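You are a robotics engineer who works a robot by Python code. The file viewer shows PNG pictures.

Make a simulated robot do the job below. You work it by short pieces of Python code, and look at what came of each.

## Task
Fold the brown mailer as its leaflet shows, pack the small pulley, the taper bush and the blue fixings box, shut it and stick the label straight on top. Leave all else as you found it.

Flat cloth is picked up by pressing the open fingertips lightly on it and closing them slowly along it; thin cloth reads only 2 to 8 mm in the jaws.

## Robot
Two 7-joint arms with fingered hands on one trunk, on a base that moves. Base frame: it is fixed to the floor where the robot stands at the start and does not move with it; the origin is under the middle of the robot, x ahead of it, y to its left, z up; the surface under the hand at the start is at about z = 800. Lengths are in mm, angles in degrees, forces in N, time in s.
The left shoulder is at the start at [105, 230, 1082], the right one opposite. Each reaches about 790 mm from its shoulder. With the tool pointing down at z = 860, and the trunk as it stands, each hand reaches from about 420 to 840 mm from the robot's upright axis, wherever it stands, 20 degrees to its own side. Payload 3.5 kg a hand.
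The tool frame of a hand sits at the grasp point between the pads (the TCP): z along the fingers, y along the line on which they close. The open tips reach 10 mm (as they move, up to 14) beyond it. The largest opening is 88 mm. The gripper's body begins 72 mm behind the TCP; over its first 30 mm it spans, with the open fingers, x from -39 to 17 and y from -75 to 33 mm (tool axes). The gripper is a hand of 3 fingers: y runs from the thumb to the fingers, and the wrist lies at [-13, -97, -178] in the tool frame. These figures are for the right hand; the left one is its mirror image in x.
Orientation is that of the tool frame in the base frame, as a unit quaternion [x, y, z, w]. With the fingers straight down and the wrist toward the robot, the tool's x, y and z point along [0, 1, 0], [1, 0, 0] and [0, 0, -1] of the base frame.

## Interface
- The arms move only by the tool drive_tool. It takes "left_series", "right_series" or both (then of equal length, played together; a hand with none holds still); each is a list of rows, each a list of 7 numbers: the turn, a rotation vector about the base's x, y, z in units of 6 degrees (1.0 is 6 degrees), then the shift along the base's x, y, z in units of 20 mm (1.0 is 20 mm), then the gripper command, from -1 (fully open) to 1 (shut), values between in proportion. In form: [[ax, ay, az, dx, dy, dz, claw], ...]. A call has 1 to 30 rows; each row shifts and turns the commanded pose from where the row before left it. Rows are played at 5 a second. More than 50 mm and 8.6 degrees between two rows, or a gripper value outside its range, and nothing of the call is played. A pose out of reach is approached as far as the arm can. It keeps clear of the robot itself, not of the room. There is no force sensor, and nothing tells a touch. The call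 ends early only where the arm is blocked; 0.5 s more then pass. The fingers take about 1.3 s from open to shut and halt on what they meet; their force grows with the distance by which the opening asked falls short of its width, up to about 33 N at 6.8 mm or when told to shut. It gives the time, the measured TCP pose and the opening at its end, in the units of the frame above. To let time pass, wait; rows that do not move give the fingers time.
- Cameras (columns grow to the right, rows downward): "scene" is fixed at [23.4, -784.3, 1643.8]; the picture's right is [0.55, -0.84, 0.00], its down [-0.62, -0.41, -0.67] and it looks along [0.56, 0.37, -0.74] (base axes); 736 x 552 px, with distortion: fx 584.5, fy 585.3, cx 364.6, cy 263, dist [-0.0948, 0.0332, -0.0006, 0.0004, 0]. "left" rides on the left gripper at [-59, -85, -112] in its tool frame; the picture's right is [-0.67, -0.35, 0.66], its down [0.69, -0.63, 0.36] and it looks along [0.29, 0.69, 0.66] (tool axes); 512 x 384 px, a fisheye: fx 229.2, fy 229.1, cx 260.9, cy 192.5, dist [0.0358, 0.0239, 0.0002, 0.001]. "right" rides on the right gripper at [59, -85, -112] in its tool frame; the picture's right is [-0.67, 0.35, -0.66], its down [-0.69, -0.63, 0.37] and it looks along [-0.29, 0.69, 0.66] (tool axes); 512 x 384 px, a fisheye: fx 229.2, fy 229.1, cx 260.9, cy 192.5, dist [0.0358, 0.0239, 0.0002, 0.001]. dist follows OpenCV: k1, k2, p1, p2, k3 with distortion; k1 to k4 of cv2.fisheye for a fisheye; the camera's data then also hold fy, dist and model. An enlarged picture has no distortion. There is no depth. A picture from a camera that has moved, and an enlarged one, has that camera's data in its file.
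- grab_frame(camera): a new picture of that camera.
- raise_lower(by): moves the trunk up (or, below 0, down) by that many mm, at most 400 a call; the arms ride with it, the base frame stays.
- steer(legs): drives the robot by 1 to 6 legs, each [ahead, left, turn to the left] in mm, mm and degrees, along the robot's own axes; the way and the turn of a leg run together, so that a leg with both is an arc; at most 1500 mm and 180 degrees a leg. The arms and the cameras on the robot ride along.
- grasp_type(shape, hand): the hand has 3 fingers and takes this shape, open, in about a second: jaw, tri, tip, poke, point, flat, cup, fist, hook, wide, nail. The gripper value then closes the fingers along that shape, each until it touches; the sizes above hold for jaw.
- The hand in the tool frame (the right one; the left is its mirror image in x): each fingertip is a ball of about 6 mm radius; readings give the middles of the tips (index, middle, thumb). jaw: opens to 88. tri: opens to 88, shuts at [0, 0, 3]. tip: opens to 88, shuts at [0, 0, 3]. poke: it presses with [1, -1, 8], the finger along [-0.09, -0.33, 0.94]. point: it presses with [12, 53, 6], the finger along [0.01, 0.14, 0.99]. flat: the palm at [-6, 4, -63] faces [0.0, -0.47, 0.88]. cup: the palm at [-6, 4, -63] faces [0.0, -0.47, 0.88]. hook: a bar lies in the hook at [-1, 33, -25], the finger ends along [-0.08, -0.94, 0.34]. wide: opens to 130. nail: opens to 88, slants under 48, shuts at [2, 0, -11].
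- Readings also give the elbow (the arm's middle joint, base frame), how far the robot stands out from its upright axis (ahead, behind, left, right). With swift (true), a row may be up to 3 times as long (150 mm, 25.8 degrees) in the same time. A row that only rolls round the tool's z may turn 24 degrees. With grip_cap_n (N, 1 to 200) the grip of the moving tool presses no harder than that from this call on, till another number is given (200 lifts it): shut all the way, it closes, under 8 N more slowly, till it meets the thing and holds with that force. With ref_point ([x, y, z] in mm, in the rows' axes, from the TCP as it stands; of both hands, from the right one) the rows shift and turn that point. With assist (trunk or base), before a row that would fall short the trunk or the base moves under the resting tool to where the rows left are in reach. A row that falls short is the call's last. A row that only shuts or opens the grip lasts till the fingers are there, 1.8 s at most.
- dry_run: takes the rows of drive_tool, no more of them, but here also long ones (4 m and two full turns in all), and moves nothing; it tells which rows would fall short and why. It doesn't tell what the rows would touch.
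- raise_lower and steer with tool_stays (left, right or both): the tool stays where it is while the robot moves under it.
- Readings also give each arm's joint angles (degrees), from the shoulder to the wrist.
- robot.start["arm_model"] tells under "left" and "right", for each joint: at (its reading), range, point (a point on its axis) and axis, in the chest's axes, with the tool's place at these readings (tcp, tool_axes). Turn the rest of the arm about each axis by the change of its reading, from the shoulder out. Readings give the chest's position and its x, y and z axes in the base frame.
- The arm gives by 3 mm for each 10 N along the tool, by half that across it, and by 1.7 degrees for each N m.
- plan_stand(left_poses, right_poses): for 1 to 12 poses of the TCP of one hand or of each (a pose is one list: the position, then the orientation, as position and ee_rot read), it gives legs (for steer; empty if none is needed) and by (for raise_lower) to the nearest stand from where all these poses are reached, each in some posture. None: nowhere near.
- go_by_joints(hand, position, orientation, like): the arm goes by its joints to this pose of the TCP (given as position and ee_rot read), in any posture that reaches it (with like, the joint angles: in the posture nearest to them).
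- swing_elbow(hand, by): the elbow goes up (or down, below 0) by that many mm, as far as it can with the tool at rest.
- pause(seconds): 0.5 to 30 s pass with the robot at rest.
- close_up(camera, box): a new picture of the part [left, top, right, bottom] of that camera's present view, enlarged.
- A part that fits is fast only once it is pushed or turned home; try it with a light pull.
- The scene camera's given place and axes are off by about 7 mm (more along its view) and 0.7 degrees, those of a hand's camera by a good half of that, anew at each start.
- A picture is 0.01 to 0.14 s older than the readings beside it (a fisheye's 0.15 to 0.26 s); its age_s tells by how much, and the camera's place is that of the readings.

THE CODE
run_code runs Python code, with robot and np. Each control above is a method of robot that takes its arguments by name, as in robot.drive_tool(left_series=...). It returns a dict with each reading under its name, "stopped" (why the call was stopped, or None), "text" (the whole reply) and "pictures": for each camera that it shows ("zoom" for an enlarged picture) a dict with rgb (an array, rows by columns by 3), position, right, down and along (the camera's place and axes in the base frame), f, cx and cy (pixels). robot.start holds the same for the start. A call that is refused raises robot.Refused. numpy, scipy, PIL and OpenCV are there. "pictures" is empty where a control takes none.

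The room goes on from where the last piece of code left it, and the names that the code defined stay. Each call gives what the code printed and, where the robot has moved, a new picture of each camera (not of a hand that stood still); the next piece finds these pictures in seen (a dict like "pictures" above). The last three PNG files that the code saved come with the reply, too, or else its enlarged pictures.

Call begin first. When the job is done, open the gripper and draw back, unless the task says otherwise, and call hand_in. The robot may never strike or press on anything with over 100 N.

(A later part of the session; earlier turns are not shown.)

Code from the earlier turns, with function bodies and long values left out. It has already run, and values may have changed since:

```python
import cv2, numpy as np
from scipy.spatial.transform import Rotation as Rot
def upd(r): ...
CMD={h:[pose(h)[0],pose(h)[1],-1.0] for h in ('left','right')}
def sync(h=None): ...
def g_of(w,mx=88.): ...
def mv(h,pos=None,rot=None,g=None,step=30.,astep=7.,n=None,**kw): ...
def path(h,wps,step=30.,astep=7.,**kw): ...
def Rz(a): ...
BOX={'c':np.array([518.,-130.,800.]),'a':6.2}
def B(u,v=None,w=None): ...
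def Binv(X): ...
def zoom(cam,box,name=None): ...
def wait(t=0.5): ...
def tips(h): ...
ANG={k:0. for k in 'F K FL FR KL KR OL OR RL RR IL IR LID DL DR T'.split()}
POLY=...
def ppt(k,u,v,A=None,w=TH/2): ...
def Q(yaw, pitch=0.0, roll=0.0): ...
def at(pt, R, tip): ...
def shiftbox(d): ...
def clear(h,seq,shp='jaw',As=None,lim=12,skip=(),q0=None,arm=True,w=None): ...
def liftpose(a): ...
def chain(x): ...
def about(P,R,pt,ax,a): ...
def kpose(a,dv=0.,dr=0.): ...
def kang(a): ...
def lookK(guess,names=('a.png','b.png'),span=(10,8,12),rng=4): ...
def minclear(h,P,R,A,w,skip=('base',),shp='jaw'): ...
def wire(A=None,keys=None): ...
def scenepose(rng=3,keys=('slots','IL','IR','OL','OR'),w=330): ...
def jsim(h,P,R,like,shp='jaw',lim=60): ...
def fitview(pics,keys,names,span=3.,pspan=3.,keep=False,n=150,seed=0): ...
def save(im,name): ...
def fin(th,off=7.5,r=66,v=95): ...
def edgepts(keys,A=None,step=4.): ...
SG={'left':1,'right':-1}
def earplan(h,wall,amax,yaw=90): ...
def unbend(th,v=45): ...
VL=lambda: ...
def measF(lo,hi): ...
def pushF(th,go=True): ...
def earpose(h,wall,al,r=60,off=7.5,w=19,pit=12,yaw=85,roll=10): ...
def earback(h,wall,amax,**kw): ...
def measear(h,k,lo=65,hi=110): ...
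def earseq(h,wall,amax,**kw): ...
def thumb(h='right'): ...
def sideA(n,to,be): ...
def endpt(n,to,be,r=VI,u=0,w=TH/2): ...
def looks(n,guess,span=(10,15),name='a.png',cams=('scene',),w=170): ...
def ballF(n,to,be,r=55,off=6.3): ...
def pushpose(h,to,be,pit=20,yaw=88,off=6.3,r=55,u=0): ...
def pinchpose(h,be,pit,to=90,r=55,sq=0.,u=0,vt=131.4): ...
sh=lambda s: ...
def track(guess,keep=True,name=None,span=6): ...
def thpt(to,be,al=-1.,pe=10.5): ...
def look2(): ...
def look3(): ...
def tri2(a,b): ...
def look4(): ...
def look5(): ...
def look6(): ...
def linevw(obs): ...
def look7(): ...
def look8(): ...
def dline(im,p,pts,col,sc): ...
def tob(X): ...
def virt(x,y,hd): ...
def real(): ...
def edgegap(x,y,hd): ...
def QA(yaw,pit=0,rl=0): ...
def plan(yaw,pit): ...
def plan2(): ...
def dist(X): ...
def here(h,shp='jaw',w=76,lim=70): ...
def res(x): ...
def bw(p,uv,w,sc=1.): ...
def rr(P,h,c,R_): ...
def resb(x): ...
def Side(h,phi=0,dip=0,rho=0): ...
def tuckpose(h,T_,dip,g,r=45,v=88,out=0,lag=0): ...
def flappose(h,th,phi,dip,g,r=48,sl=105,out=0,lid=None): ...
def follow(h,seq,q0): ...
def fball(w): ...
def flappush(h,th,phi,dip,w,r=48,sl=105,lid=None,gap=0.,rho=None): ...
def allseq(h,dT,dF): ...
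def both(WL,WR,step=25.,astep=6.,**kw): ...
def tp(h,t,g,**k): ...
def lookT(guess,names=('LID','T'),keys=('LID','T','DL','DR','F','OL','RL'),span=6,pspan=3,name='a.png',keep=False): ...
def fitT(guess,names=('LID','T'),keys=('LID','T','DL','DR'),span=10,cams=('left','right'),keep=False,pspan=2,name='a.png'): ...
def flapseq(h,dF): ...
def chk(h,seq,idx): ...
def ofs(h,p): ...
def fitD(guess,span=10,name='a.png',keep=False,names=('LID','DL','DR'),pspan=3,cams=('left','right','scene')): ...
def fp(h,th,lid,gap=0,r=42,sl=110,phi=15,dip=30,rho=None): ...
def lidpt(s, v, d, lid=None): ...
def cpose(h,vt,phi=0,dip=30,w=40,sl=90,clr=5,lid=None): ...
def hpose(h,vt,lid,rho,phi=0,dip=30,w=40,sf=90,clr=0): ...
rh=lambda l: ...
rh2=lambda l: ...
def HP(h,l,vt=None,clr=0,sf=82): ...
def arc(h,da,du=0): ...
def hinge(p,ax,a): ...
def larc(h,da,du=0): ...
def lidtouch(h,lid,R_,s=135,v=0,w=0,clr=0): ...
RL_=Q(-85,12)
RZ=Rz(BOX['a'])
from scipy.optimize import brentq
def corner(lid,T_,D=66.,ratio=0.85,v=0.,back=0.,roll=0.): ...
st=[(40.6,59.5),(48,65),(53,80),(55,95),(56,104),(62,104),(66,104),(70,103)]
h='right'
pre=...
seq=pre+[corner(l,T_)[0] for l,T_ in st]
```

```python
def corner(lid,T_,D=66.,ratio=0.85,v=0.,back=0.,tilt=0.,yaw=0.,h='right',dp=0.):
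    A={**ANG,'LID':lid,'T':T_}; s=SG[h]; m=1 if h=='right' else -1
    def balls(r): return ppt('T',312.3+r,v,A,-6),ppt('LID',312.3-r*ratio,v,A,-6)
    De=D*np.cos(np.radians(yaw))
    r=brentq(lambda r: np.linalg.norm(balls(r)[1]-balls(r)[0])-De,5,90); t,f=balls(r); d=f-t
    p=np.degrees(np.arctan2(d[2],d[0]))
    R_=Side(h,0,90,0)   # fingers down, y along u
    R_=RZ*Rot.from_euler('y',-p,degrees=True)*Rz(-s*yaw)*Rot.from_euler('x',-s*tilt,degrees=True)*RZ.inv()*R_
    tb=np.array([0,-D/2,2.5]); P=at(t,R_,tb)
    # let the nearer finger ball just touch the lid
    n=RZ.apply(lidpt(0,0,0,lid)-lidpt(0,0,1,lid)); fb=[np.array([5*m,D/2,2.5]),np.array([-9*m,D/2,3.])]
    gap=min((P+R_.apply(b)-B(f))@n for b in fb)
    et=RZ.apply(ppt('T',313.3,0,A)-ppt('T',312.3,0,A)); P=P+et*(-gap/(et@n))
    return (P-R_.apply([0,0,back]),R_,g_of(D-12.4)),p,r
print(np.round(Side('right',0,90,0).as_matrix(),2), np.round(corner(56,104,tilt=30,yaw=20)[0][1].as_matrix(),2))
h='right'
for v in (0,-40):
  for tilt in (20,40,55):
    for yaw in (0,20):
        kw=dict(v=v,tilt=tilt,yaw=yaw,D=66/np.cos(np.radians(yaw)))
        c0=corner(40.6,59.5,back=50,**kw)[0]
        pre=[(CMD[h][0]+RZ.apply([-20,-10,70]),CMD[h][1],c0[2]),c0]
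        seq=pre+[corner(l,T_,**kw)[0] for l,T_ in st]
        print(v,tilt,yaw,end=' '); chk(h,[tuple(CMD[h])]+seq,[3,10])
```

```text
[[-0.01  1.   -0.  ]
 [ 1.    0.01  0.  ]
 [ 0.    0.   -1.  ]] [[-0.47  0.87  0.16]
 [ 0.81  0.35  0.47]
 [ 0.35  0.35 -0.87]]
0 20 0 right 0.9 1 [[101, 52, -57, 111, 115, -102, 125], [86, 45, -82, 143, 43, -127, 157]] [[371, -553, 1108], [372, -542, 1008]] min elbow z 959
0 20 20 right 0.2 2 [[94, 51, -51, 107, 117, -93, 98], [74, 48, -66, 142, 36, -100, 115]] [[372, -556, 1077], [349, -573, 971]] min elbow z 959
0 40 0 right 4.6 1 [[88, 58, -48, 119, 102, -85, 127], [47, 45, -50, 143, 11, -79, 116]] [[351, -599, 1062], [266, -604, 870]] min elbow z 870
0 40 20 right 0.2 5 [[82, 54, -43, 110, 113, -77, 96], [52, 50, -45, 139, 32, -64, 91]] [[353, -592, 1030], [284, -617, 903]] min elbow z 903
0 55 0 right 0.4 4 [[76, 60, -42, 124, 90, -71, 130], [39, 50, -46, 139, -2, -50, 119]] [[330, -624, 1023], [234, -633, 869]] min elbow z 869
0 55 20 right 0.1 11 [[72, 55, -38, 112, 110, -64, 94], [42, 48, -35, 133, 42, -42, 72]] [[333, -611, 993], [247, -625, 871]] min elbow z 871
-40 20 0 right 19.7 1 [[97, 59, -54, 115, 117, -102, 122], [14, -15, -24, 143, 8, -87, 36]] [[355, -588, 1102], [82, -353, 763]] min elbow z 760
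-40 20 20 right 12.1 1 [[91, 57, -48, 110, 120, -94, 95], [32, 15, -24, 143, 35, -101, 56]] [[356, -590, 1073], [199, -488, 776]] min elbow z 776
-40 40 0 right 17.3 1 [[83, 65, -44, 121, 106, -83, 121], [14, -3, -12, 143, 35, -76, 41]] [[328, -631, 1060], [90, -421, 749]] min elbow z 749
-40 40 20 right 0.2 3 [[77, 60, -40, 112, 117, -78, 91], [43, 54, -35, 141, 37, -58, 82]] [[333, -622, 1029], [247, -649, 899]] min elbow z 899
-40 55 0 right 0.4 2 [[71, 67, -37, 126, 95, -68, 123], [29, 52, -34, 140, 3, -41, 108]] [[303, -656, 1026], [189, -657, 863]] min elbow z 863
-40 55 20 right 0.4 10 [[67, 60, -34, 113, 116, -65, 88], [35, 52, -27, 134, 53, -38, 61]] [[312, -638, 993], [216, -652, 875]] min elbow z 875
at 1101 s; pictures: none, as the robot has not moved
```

```python
def blocker(du=0,v=50,w=52,yaw=-86,pitch=10,op=70,roll=0):
    R_=Q(yaw,pitch,roll); return (B(np.array([80.5+7.5+du,v,w])),R_,g_of(op))
BOX0={'c':BOX['c'].copy(),'a':BOX['a']}
for shift in (0,40,70):
  BOX['c']=BOX0['c']+[shift,0,0]
  h='left'
  for vb in (45,):
    seq=[(B(np.array([100,vb,190.])),Q(-86,10),g_of(70)),blocker(5,vb,100),blocker(5,vb),blocker(0,vb)]
    print('shift',shift,'vb',vb,end=' '); chk(h,[tuple(CMD[h])]+seq,[4]); 
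    if shift==0: clear(h,seq,lim=20)
  h='right'
  for v,tilt,yaw in ((30,40,15),(30,45,25),(30,30,25)):
        kw=dict(v=v,tilt=tilt,yaw=yaw,D=66/np.cos(np.radians(yaw)))
        c0=corner(40.6,59.5,back=50,**kw)[0]
        pre=[(CMD[h][0]+RZ.apply([-20,-10,70]),CMD[h][1],c0[2]),c0]
        seq=pre+[corner(l,T_,**kw)[0] for l,T_ in st]
        print('  ',v,tilt,yaw,end=' '); chk(h,[tuple(CMD[h])]+seq,[3,10])
BOX['c']=BOX0['c'].copy()
```

```text
shift 0 vb 45 left 0.3 37 [[72, 30, -31, 73, 115, -92, -20]] [[331, 112, 935]] min elbow z 935
left 4 rows; ik err 0.3 q [ 72  30 -31  73 115 -92 -20] | thumb/LID -4.8@3, thumb/K -4.8@3, index/K -3.2@3, index/LID -3.2@3, thumbtip/K -2.9@3, indextip/K -2.1@3, indextip/LID 2.8@3, thumbtip/LID 7.2@1, middle/K 11.3@3, middle/LID 11.4@3, middletip/K 12.2@3, middletip/LID 13.6@3, thumb/DL 15.1@3, camera/LID 18.0@3, camera/DL 18.0@3, palm/LID 19.0@3
   30 40 15 right 0.3 6 [[86, 51, -47, 111, 106, -78, 107], [59, 47, -55, 138, 23, -72, 107]] [[364, -571, 1040], [310, -593, 914]] min elbow z 914
   30 45 25 right 0.1 11 [[81, 48, -43, 106, 113, -72, 91], [54, 45, -45, 133, 38, -59, 82]] [[362, -569, 1012], [297, -593, 895]] min elbow z 895
   30 30 25 right 0.2 7 [[90, 47, -48, 104, 115, -84, 92], [68, 45, -58, 137, 35, -82, 100]] [[376, -547, 1049], [337, -571, 940]] min elbow z 940
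shift 40 vb 45 left 0.2 38 [[78, 26, -31, 56, 116, -93, -29]] [[349, 81, 959]] min elbow z 959
   30 40 15 right 0.5 13 [[87, 48, -47, 101, 109, -78, 99], [58, 45, -50, 131, 25, -64, 99]] [[370, -558, 1038], [309, -589, 909]] min elbow z 909
   30 45 25 right 0.1 19 [[82, 45, -43, 95, 116, -74, 83], [55, 43, -42, 125, 43, -53, 73]] [[369, -552, 1012], [302, -586, 895]] min elbow z 895
   30 30 25 right 0.2 14 [[91, 44, -48, 93, 116, -85, 85], [66, 44, -53, 130, 36, -73, 91]] [[381, -532, 1048], [334, -571, 934]] min elbow z 934
shift 70 vb 45 left 0.4 20 [[86, 21, -31, 38, 118, -93, -39]] [[363, 47, 990]] min elbow z 990
   30 40 15 right 0.2 19 [[88, 46, -47, 93, 110, -79, 93], [58, 44, -47, 125, 28, -58, 93]] [[376, -544, 1037], [311, -583, 906]] min elbow z 906
   30 45 25 right 0.1 25 [[84, 42, -43, 87, 118, -76, 78], [57, 42, -40, 119, 48, -50, 67]] [[375, -537, 1015], [308, -578, 897]] min elbow z 897
   30 30 25 right 0.2 20 [[92, 41, -48, 85, 118, -86, 79], [66, 43, -51, 124, 37, -68, 84]] [[385, -517, 1049], [335, -568, 932]] min elbow z 932
at 1101 s; pictures: none, as the robot has not moved
```

```python
path('left',[(B(np.array([70,20,230.])),Q(-86,10),g_of(70)),(B(np.array([115,45,215.])),Q(-86,10),g_of(70))],step=20)
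cr=CMD['right']; mv('right',cr[0]+RZ.apply([20,10,40]))
r=robot.steer(legs=[[-45,0,0]]); upd(r); sync(); print(r['stopped'], [ (k,r[k]) for k in r if 'base' in k])
A=fitD({},span=4,names=('LID','T'),pspan=6,cams=('left','right'))
A=fitT({},names=('LID','T'),keys=('LID','T','DR','OR','RR','F'),span=4,cams=('scene',),pspan=4,name='b.png')
```

```text
left pos [ 593.  -156.  1015.4] err [-0.8  1.4  0. ] rot err [-0.1  0.2  0. ] w 70.4 j [  93   33  -31   60  130 -105  -10] elb [ 365   92 1046]
right pos [ 566.  -382.  1002.7] err [-1.1 -3.3  1.2] rot err [ 0.1  0.1 -0. ] w 45.6 j [ 49  69 -15 107 107 -54  72] elb [ 247 -694  982]
None []
view fit: shift [ 2.1  0.2 -1.7] turn 0.12 {'LID': 40.8, 'T': 59.5} score 1006
view fit: shift [-0.3  1.3 -0.2] turn -0.34 {'LID': 40.6, 'T': 58.6} score 507
at 1105 s; pictures: scene, right, left, a.png, b.png
```

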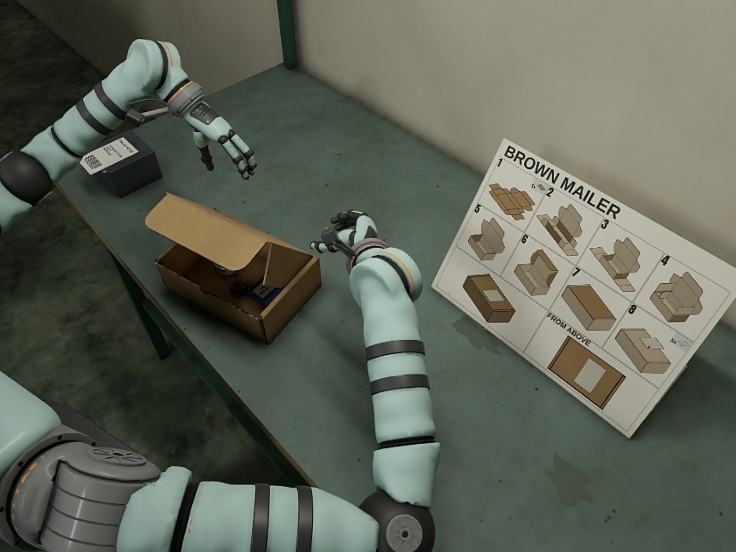

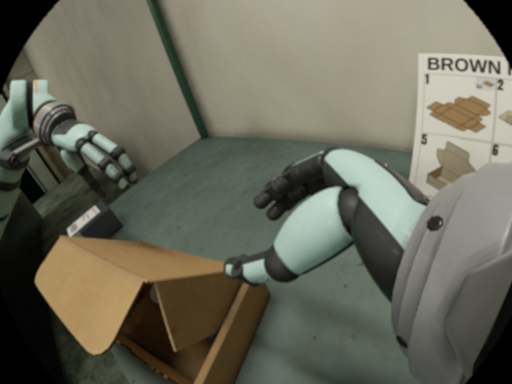

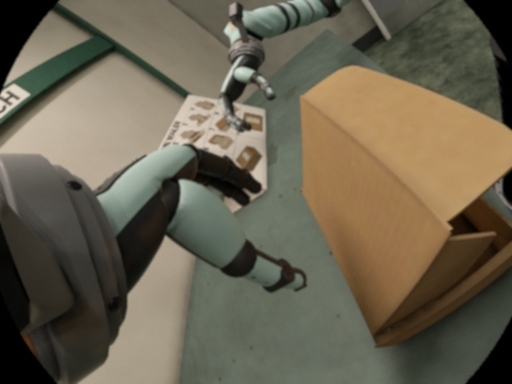

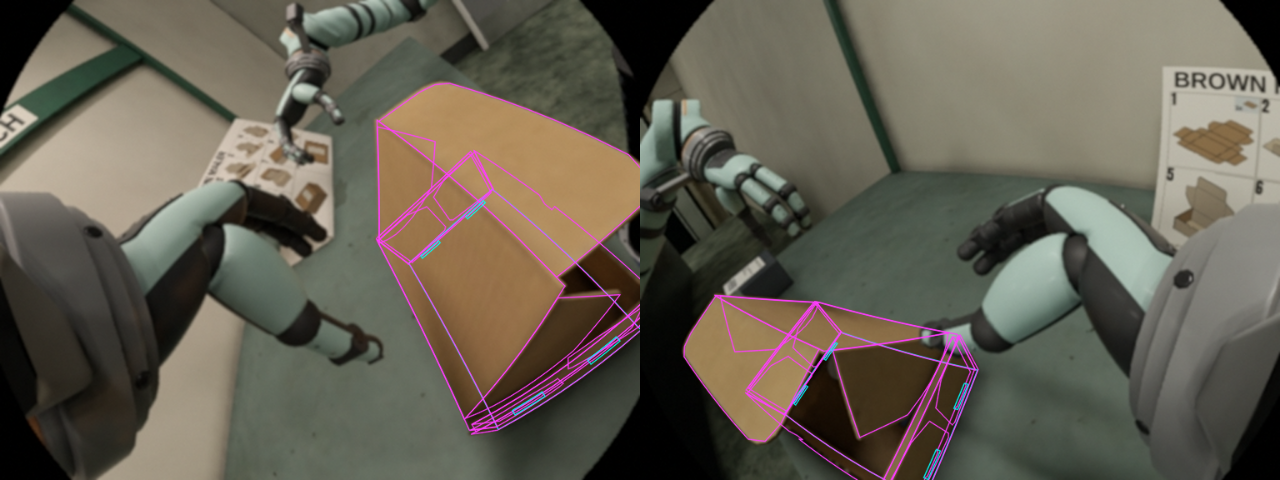

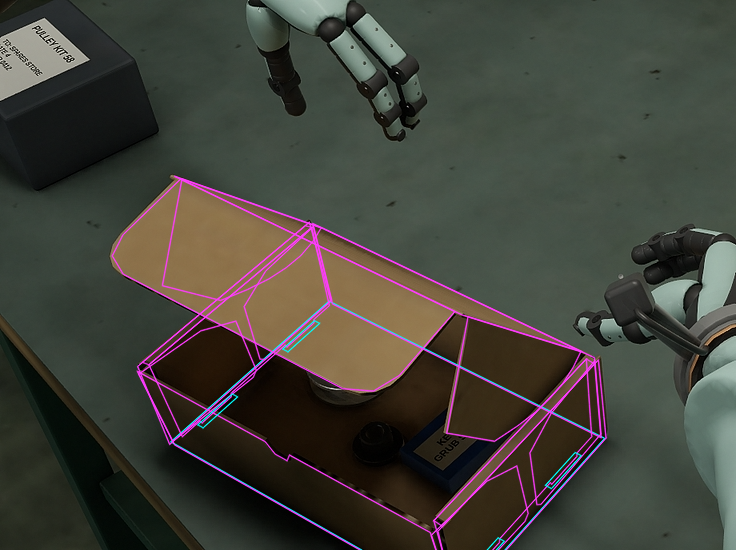

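```python
shiftbox([1.5,0.3,0]); RZ=Rz(BOX['a'])
h='left'
for yaw in (-87,-89):
    seq=[(B(np.array([105,45,190.])),Q(yaw,10),g_of(76)),blocker(12,45,100,yaw,op=76),blocker(10,45,50,yaw,op=76),blocker(5,45,50,yaw,op=76)]
    chk(h,[tuple(CMD[h])]+seq,[4]); clear(h,seq,lim=12)
seq=[(B(np.array([105,45,190.])),Q(-88,10),g_of(76)),blocker(12,45,100,-88,op=76),blocker(11,45,50,-88,op=76)]
path(h,seq,step=15)
path(h,[blocker(6,45,50,-88,op=76)],step=3)
print(np.round([Binv(t) for t in tips(h)]).tolist())
```

```text
left 0.2 35 [[81, 24, -31, 49, 118, -94, -33]] [[311, 69, 969]] min elbow z 969
left 4 rows; ik err 0.2 q [ 81  24 -31  49 118 -94 -33] | thumb/LID 0.2@3, thumb/K 0.3@3, index/K 1.2@3, index/LID 1.2@3, indextip/K 2.3@3, thumbtip/K 2.7@3, indextip/LID 6.4@3
left 0.3 35 [[82, 24, -31, 47, 119, -95, -36]] [[313, 64, 974]] min elbow z 974
left 4 rows; ik err 0.3 q [ 82  24 -31  47 119 -95 -36] | index/K -0.1@3, index/LID -0.1@3, indextip/K 0.9@3, thumb/K 1.3@3, thumb/LID 1.3@3, thumbtip/K 4.3@3, indextip/LID 5.4@3
left pos [ 581.4 -159.5  850.2] err [ 2.1 -2.2 -0.2] rot err [-0.3 -0.1 -0.3] w 75.6 j [ 82  23 -30  46 118 -95 -36] elb [311  63 974]
left pos [ 576.  -156.6  848. ] err [ 1.7  0.8 -2.4] rot err [-0.3 -0.2 -0.1] w 75.6 j [ 81  24 -30  49 118 -95 -34] elb [310  71 972]
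[[92.0, 2.0, 52.0], [106.0, 2.0, 52.0], [94.0, 90.0, 37.0]]
at 1109 s; pictures: scene, left
```

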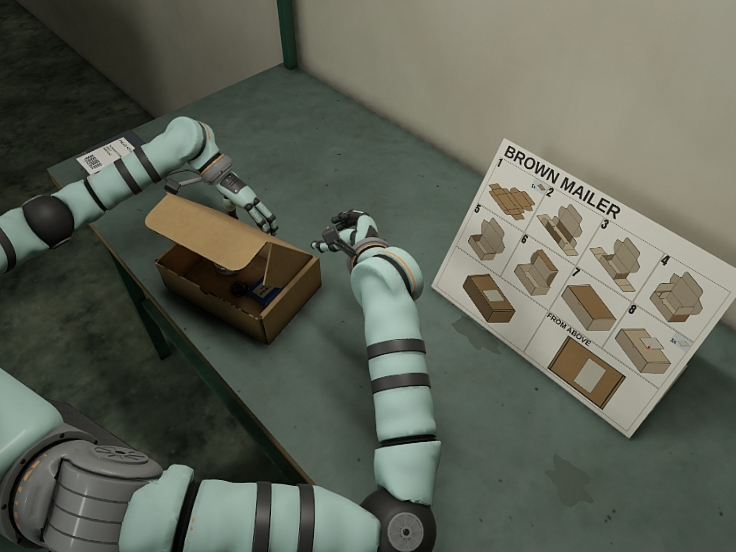

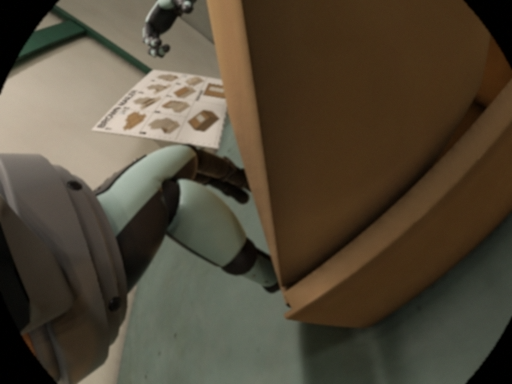

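```python
path('left',[blocker(3.5,45,50,-88,op=76)],step=3)
KW=dict(v=22,tilt=32,yaw=22,D=66/np.cos(np.radians(22)))
h='right'
c0=corner(40.6,59.5,back=60,**KW)[0]; c1=corner(40.6,59.5,back=12,**KW)[0]
pre=[(CMD[h][0]+RZ.apply([-10,-10,50]),CMD[h][1],c0[2]),c0,c1]
seq=pre+[corner(l,T_,**KW)[0] for l,T_ in st]
chk(h,[tuple(CMD[h])]+seq,[2,4,8,11])
clear(h,seq,As=[ANG]*3+[{**ANG,'LID':l,'T':T_} for l,T_ in st],lim=15)
path(h,pre,step=20)
print(np.round([Binv(t) for t in tips(h)]).tolist())
A=fitD({},span=4,names=('LID','T'),pspan=3)
```

```text
left pos [ 573.1 -158.1  849.6] err [ 1.3 -0.7 -0.8] rot err [-0.3 -0.1 -0.3] w 75.6 j [ 80  24 -30  50 118 -95 -34] elb [310  66 967]
right 0.3 14 [[94, 47, -45, 86, 124, -91, 83], [90, 45, -47, 95, 115, -84, 88], [73, 48, -48, 124, 59, -73, 93], [63, 45, -51, 130, 34, -70, 92]] [[334, -545, 1072], [334, -542, 1046], [305, -578, 976], [282, -582, 927]] min elbow z 927
right 11 rows; ik err 0.3 q [ 63  45 -51 130  34 -70  92] | middletip/LID -0.4@7, indextip/LID -0.1@9, thumbtip/T -0.1@5, thumbtip/F 4.4@10, thumb/T 7.3@9, index/LID 10.4@7, middle/LID 13.6@9, thumb/LID 14.1@7
right pos [ 467.9 -173.  1001.7] err [1.6 2.5 0.2] rot err [-0.  -0.1  0.4] w 61.0 j [ 91  46 -47  93 117 -86  87] elb [ 336 -541 1054]
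[[17.0, 50.0, 191.0], [19.0, 38.0, 183.0], [-45.0, 19.0, 210.0]]
view fit: shift [-2.1 -0.4  0.9] turn -0.06 {'LID': 40.6, 'T': 59.6} score 741
at 1114 s; pictures: scene, right, a.png
```

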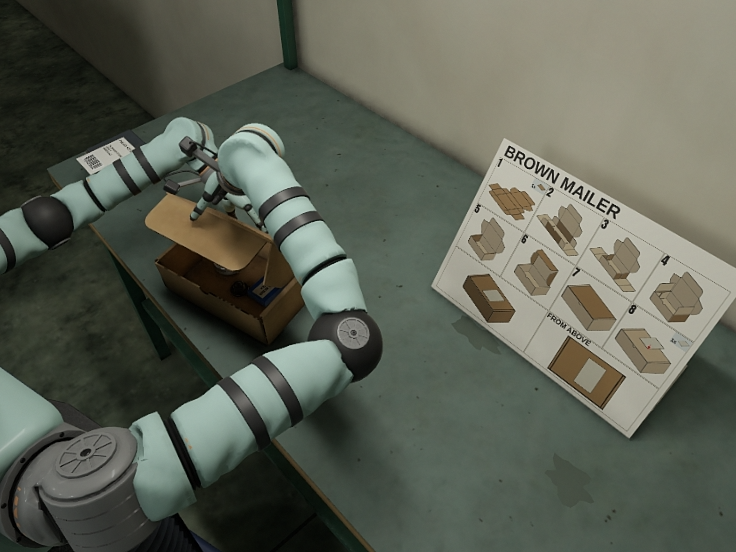

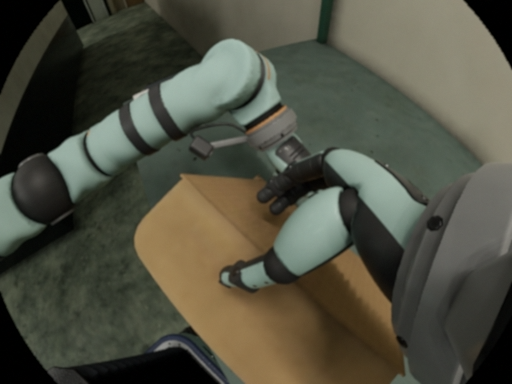

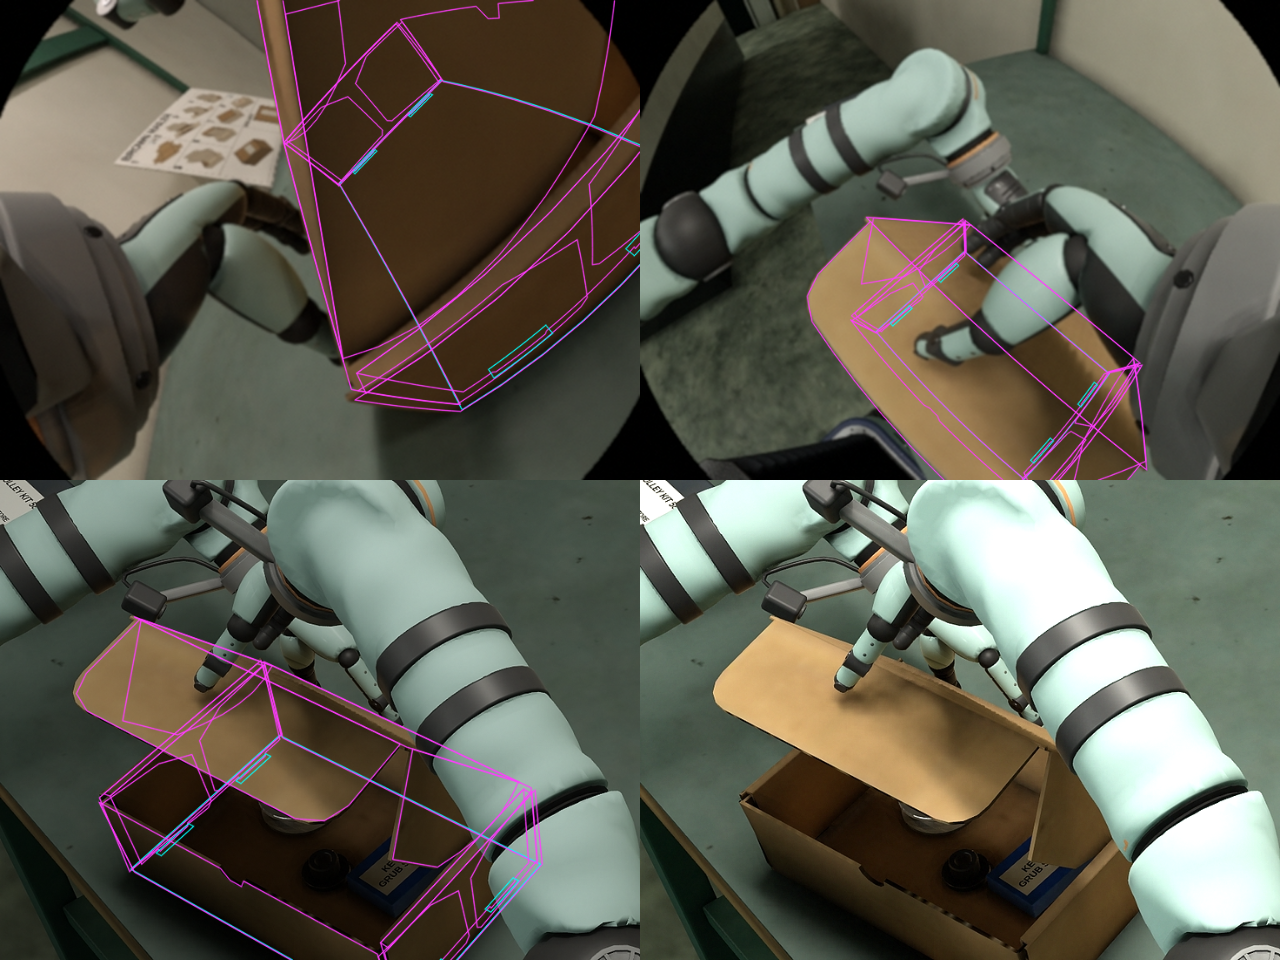

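```python
path('right',[corner(l,T_,**KW)[0] for l,T_ in ((40.6,59.5),(44,61),(48,65),(51,72),(53,82))],step=4,astep=3)
print(np.round([Binv(t) for t in tips('right')]).tolist())
A=fitD({'LID':53,'T':80},span=8,names=('LID','T'),pspan=3)
```

```text
right pos [ 438.3 -168.8  960.8] err [-0.9  1.1  1.3] rot err [-0.   0.2 -0.1] w 57.6 j [ 80  48 -47 117  81 -77  94] elb [ 314 -567 1009]
[[-11.0, 54.0, 163.0], [-6.0, 43.0, 157.0], [-76.0, 23.0, 155.0]]
view fit: shift [-0.6 -0.9  1.4] turn -0.03 {'LID': 55.8, 'T': 68.9} score 721
at 1117 s; pictures: scene, right, a.png
```

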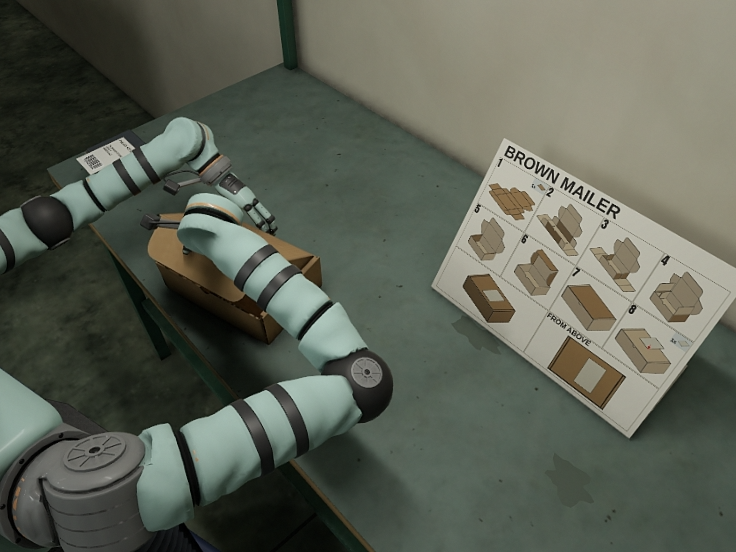

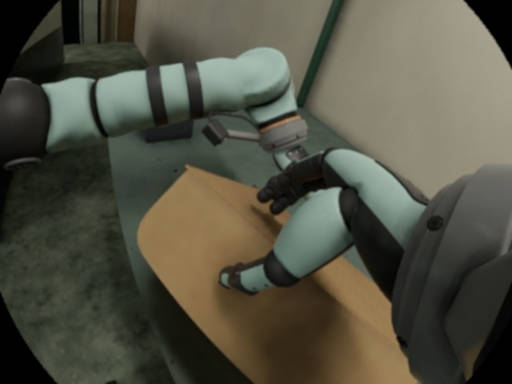

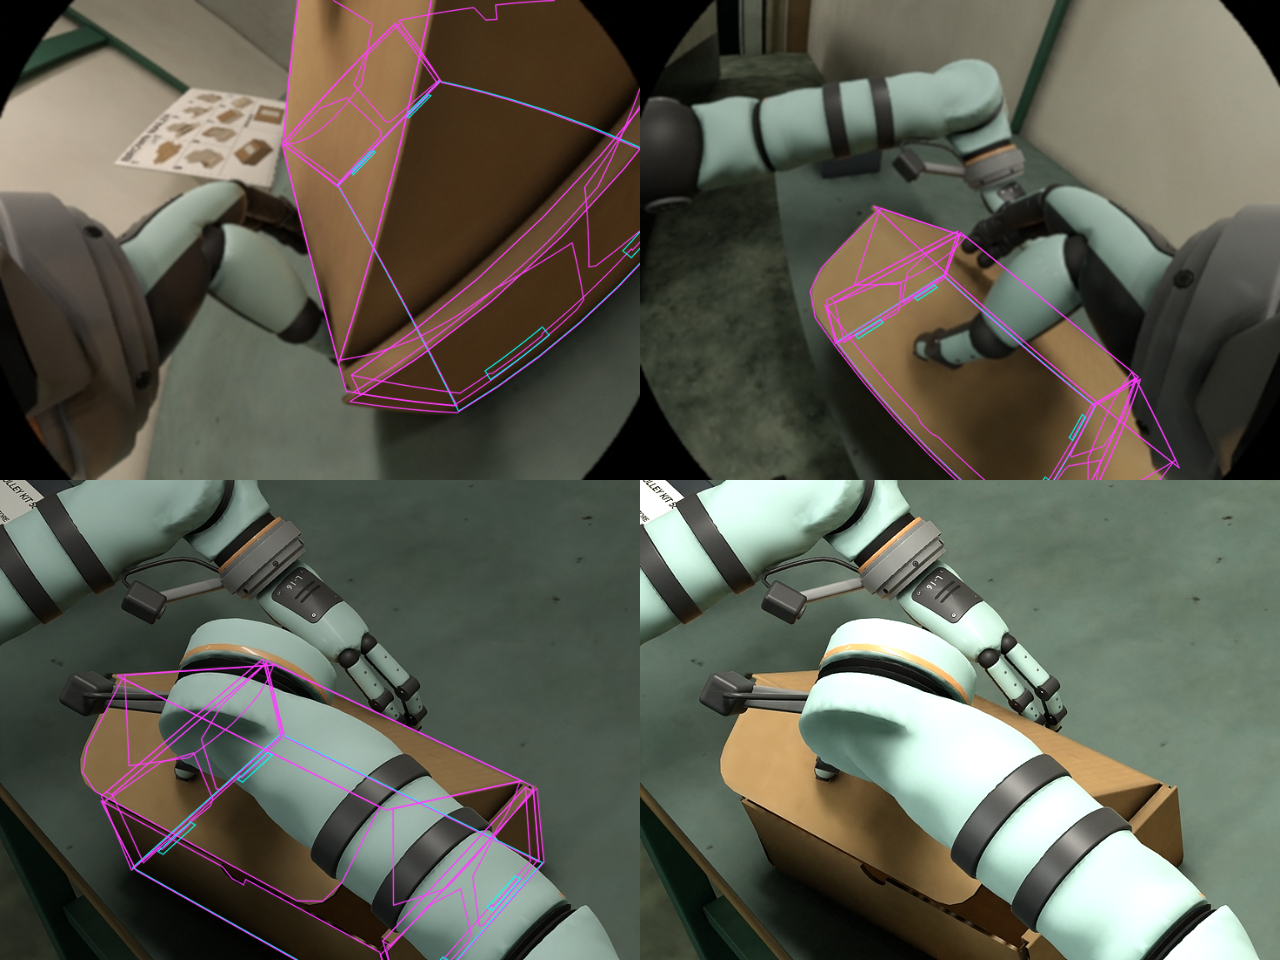

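```python
def thumbpose(lid,T_,r=33.,gap=3.,v=22,tilt=32,yaw=22,D=66/np.cos(np.radians(22)),du=0.):
    A={**ANG,'LID':lid,'T':T_}; t=ppt('T',312.3+r,v,A,-6)+[du,0,0]
    n=RZ.apply(lidpt(0,0,0,lid)-lidpt(0,0,1,lid)); f0=B(lidpt(100,0,-7.25,lid))
    def mk(p):
        R_=RZ*Rot.from_euler('y',-p,degrees=True)*Rz(yaw)*Rot.from_euler('x',tilt,degrees=True)*RZ.inv()*Side('right',0,90,0)
        return at(t,R_,[0,-D/2,2.5]),R_
    def gp(p):
        P,R_=mk(p); return min((P+R_.apply(b)-f0)@n for b in ([5,D/2,2.5],[-9,D/2,3.]))-gap
    p=brentq(gp,-30,50); P,R_=mk(p); return (P,R_,g_of(D-12.4)),p
th=Binv(tips('right')[2]); A={**ANG,'LID':55.8,'T':68.9}
for r_ in (31,33,35): print(r_, np.round(ppt('T',312.3+r_,22,A,-6),1), np.round(th,1))
sts=[(55.8,69),(56,78),(56,87),(56,95),(56,104),(62,104),(66,104),(70,103)]
seq=[thumbpose(l,T_)[0] for l,T_ in sts]; print([round(thumbpose(l,T_)[1],1) for l,T_ in sts], np.round(seq[0][0]-CMD['right'][0],1))
chk('right',[tuple(CMD['right'])]+seq,[1,5,8]); clear('right',seq,As=[{**ANG,'LID':l,'T':T_} for l,T_ in sts],lim=12)
path('right',seq[1:4],step=3,astep=3)
print(np.round([Binv(t) for t in tips('right')]).tolist())
A=fitD({'LID':56,'T':90},span=8,names=('LID','T'),pspan=3)
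```

```text
31 [-75.8  22.  157.6] [-76.   23.5 155.4]
33 [-77.5  22.  156.4] [-76.   23.5 155.4]
35 [-79.2  22.  155.3] [-76.   23.5 155.4]
[3.0, 5.8, 7.7, 8.7, 9.0, 15.0, 19.0, 23.0] [-2.9 -0.   1.2]
right 0.4 19 [[80, 48, -47, 116, 85, -77, 93], [77, 47, -47, 116, 77, -74, 90], [68, 46, -48, 125, 53, -72, 92]] [[317, -570, 1011], [313, -570, 995], [294, -578, 951]] min elbow z 951
right 8 rows; ik err 0.4 q [ 68  46 -48 125  53 -72  92] | thumbtip/T -0.1@7, middletip/LID 2.7@7, thumb/T 4.0@6, indextip/LID 5.0@7, thumb/LID 5.7@6
right pos [ 445.1 -167.3  949.8] err [ 1.   2.6 -1.1] rot err [0.  0.1 0.2] w 61.5 j [ 78  47 -47 117  78 -76  92] elb [ 318 -568 1000]
[[-5.0, 56.0, 154.0], [1.0, 44.0, 147.0], [-71.0, 24.0, 142.0]]
view fit: shift [ 0.7 -0.8  1.2] turn -0.07 {'LID': 57.9, 'T': 82.8} score 777
at 1119 s; pictures: scene, right, a.png
```

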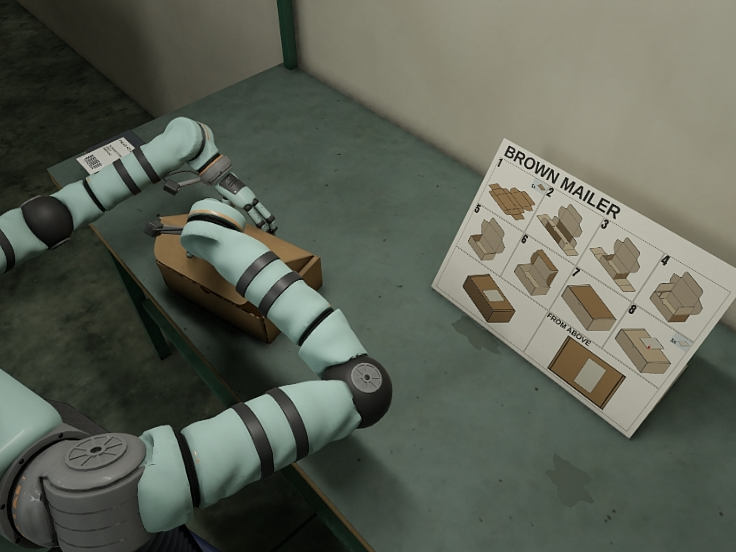

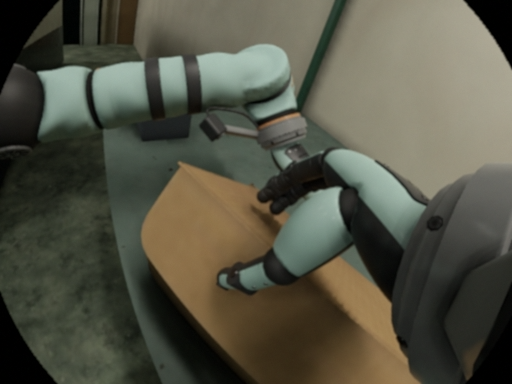

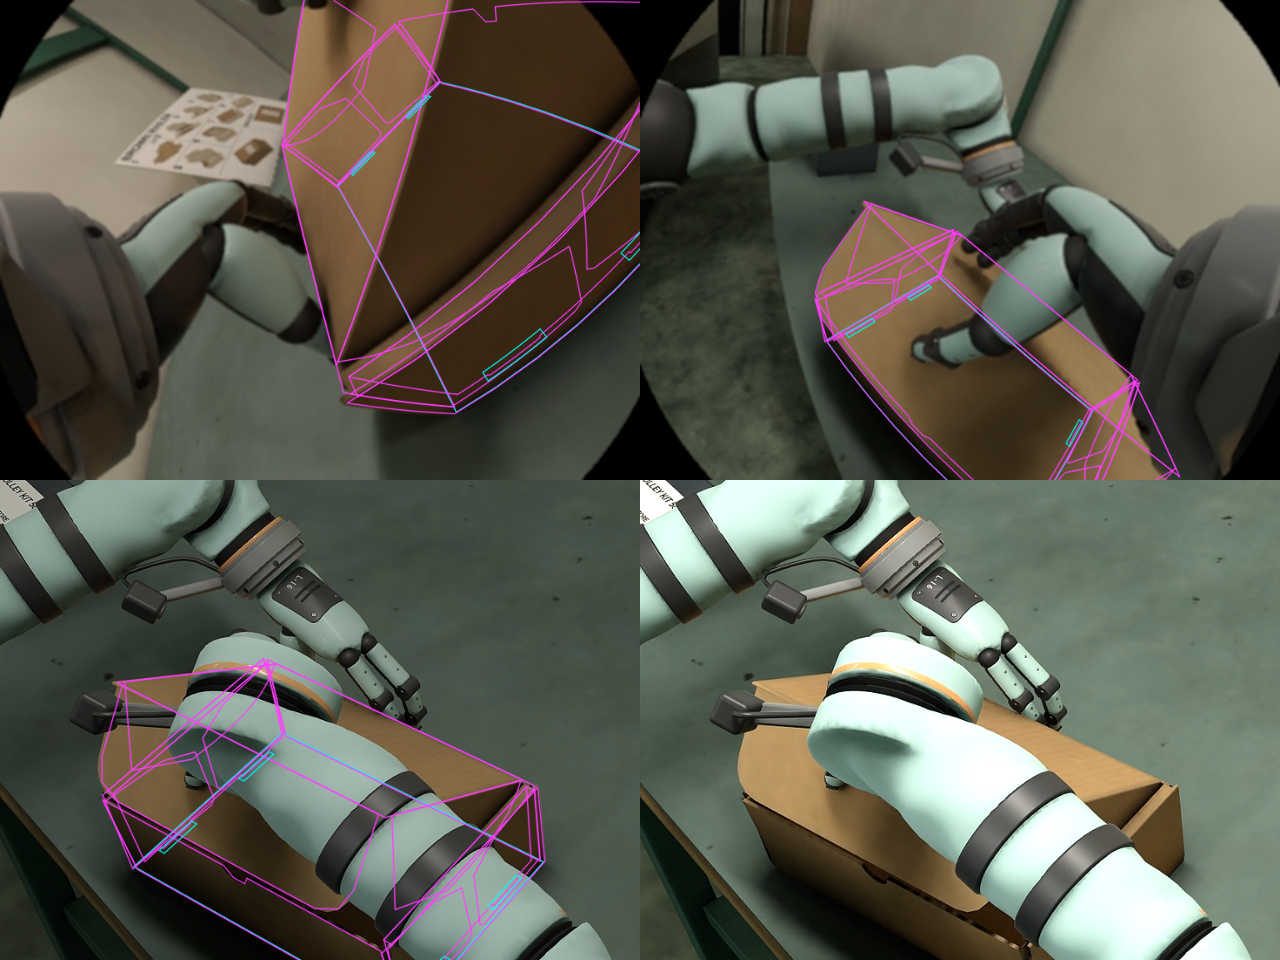

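```python
path('right',[thumbpose(56.5,T_,du=d)[0] for T_,d in ((96,2),(100,4),(103,5.5))],step=2.5,astep=3)
print(np.round([Binv(t) for t in tips('right')]).tolist())
A=fitD({'LID':57.5,'T':99},span=8,names=('LID','T'),pspan=3)
print(np.round(ppt('T',384,0,A,0),1))
```

```text
right pos [ 450.9 -168.   946.8] err [-2.2  1.8  1.5] rot err [ 0.2  0.2 -0.1] w 58.8 j [ 79  47 -47 114  80 -75  90] elb [ 318 -567  999]
[[1.0, 55.0, 149.0], [6.0, 43.0, 142.0], [-64.0, 24.0, 141.0]]
view fit: shift [ 1.7 -0.6  0.7] turn 0.03 {'LID': 57.2, 'T': 97.6} score 810
[-80.9   0.  101.8]
at 1120 s; pictures: scene, right, a.png
```

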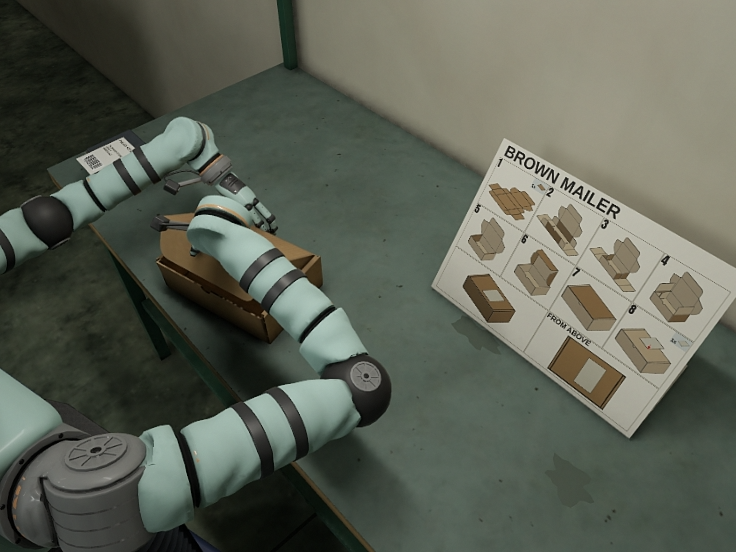

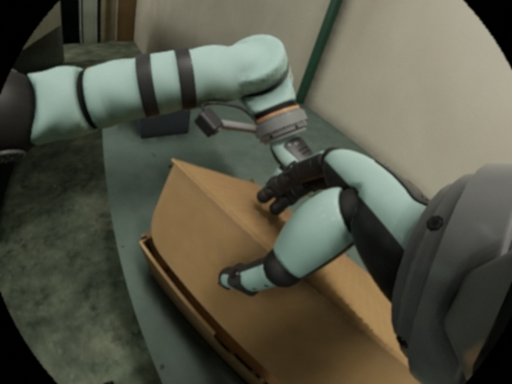

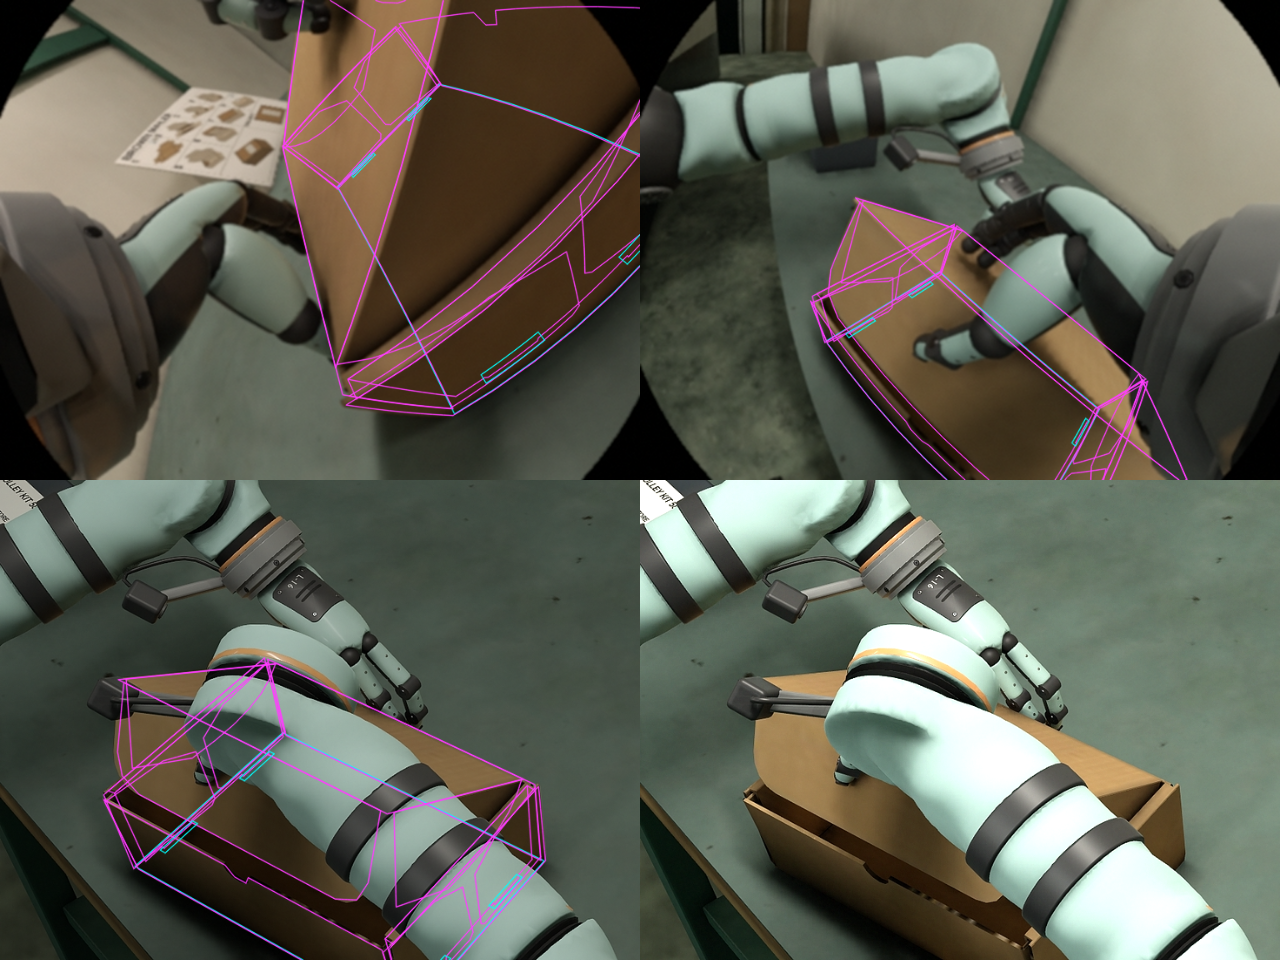

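```python
path('right',[thumbpose(l,103,du=d)[0] for l,d in ((57,7),(59.5,7.5),(62,7.5))],step=2.5,astep=3)
print(np.round([Binv(t) for t in tips('right')]).tolist())
A=fitD({'LID':63,'T':102},span=6,names=('LID','T','F'),pspan=3)
print(np.round(ppt('T',384,0,A,0),1), np.round(ppt('F',-157.4,50,A,2.5),1))
zoom('right',[120,200,330,384],'z.png')
```

```text
right pos [ 449.4 -168.7  934.2] err [0.  1.1 0.4] rot err [-0.2  0.4 -0.1] w 58.4 j [ 76  47 -47 118  72 -74  91] elb [ 310 -570  984]
[[-0.0, 54.0, 139.0], [5.0, 43.0, 133.0], [-64.0, 24.0, 125.0]]
view fit: shift [ 2.9  0.3 -0.2] turn 0.2 {'LID': 62.4, 'T': 108.1, 'F': 86.1} score 861
[-69.8   0.   83.3] [-83.3  50.   79.4]
at 1122 s; pictures: scene, right, a.png, z.png
```

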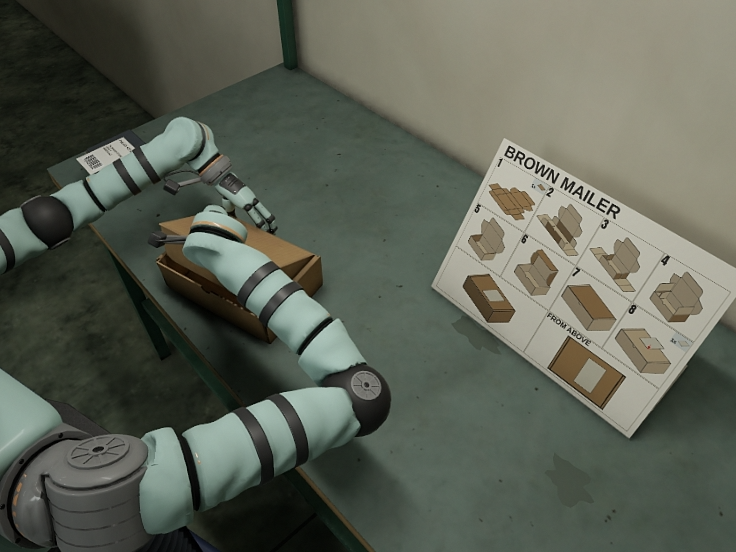

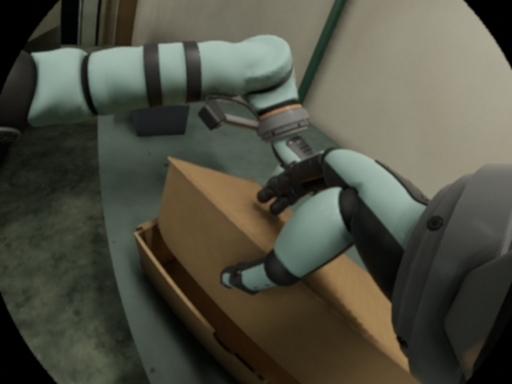

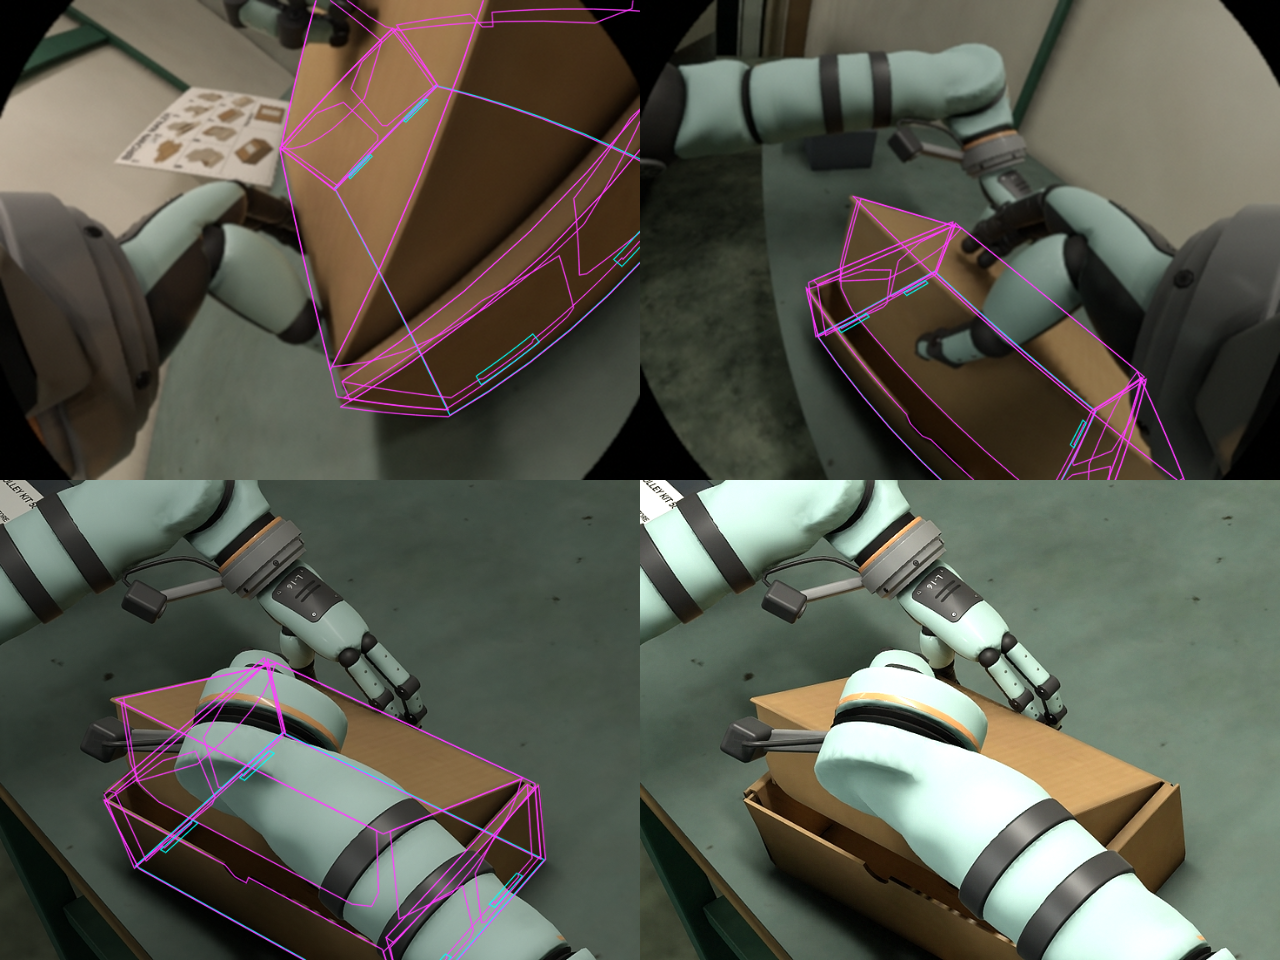

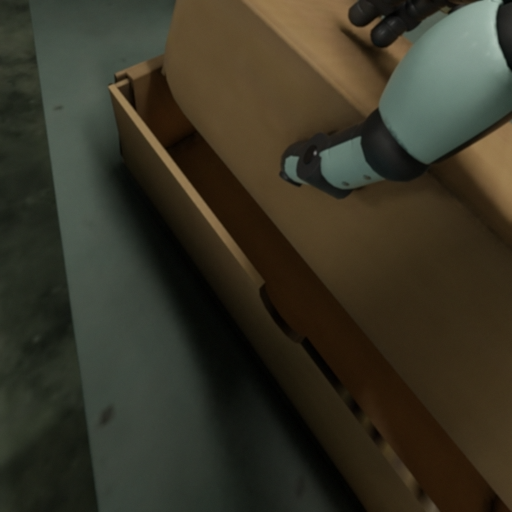

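```python
path('right',[thumbpose(l,103,du=d)[0] for l,d in ((63.5,5.5),(66,4.5),(69,3.0))],step=2.5,astep=3)
print(np.round([Binv(t) for t in tips('right')]).tolist())
A=fitD({'LID':69.5,'T':101},span=6,names=('LID','T','F'),pspan=3)
print(np.round(ppt('T',384,0,A,0),1), np.round(ppt('F',-157.4,50,A,2.5),1))
zoom('right',[120,200,330,384],'z.png')
```

```text
right pos [ 439.2 -168.1  920.1] err [ 0.6  1.8 -0.2] rot err [-0.   0.2  0.1] w 58.9 j [ 70  46 -48 124  57 -74  92] elb [ 300 -576  958]
[[-12.0, 55.0, 130.0], [-5.0, 43.0, 125.0], [-72.0, 23.0, 106.0]]
view fit: shift [ 1.3 -0.1  0.5] turn 0.03 {'LID': 70.1, 'T': 101.4, 'F': 87.7} score 898
[-77.2   0.   64.3] [-81.1  50.   79.4]
at 1124 s; pictures: scene, right, a.png, z.png
```

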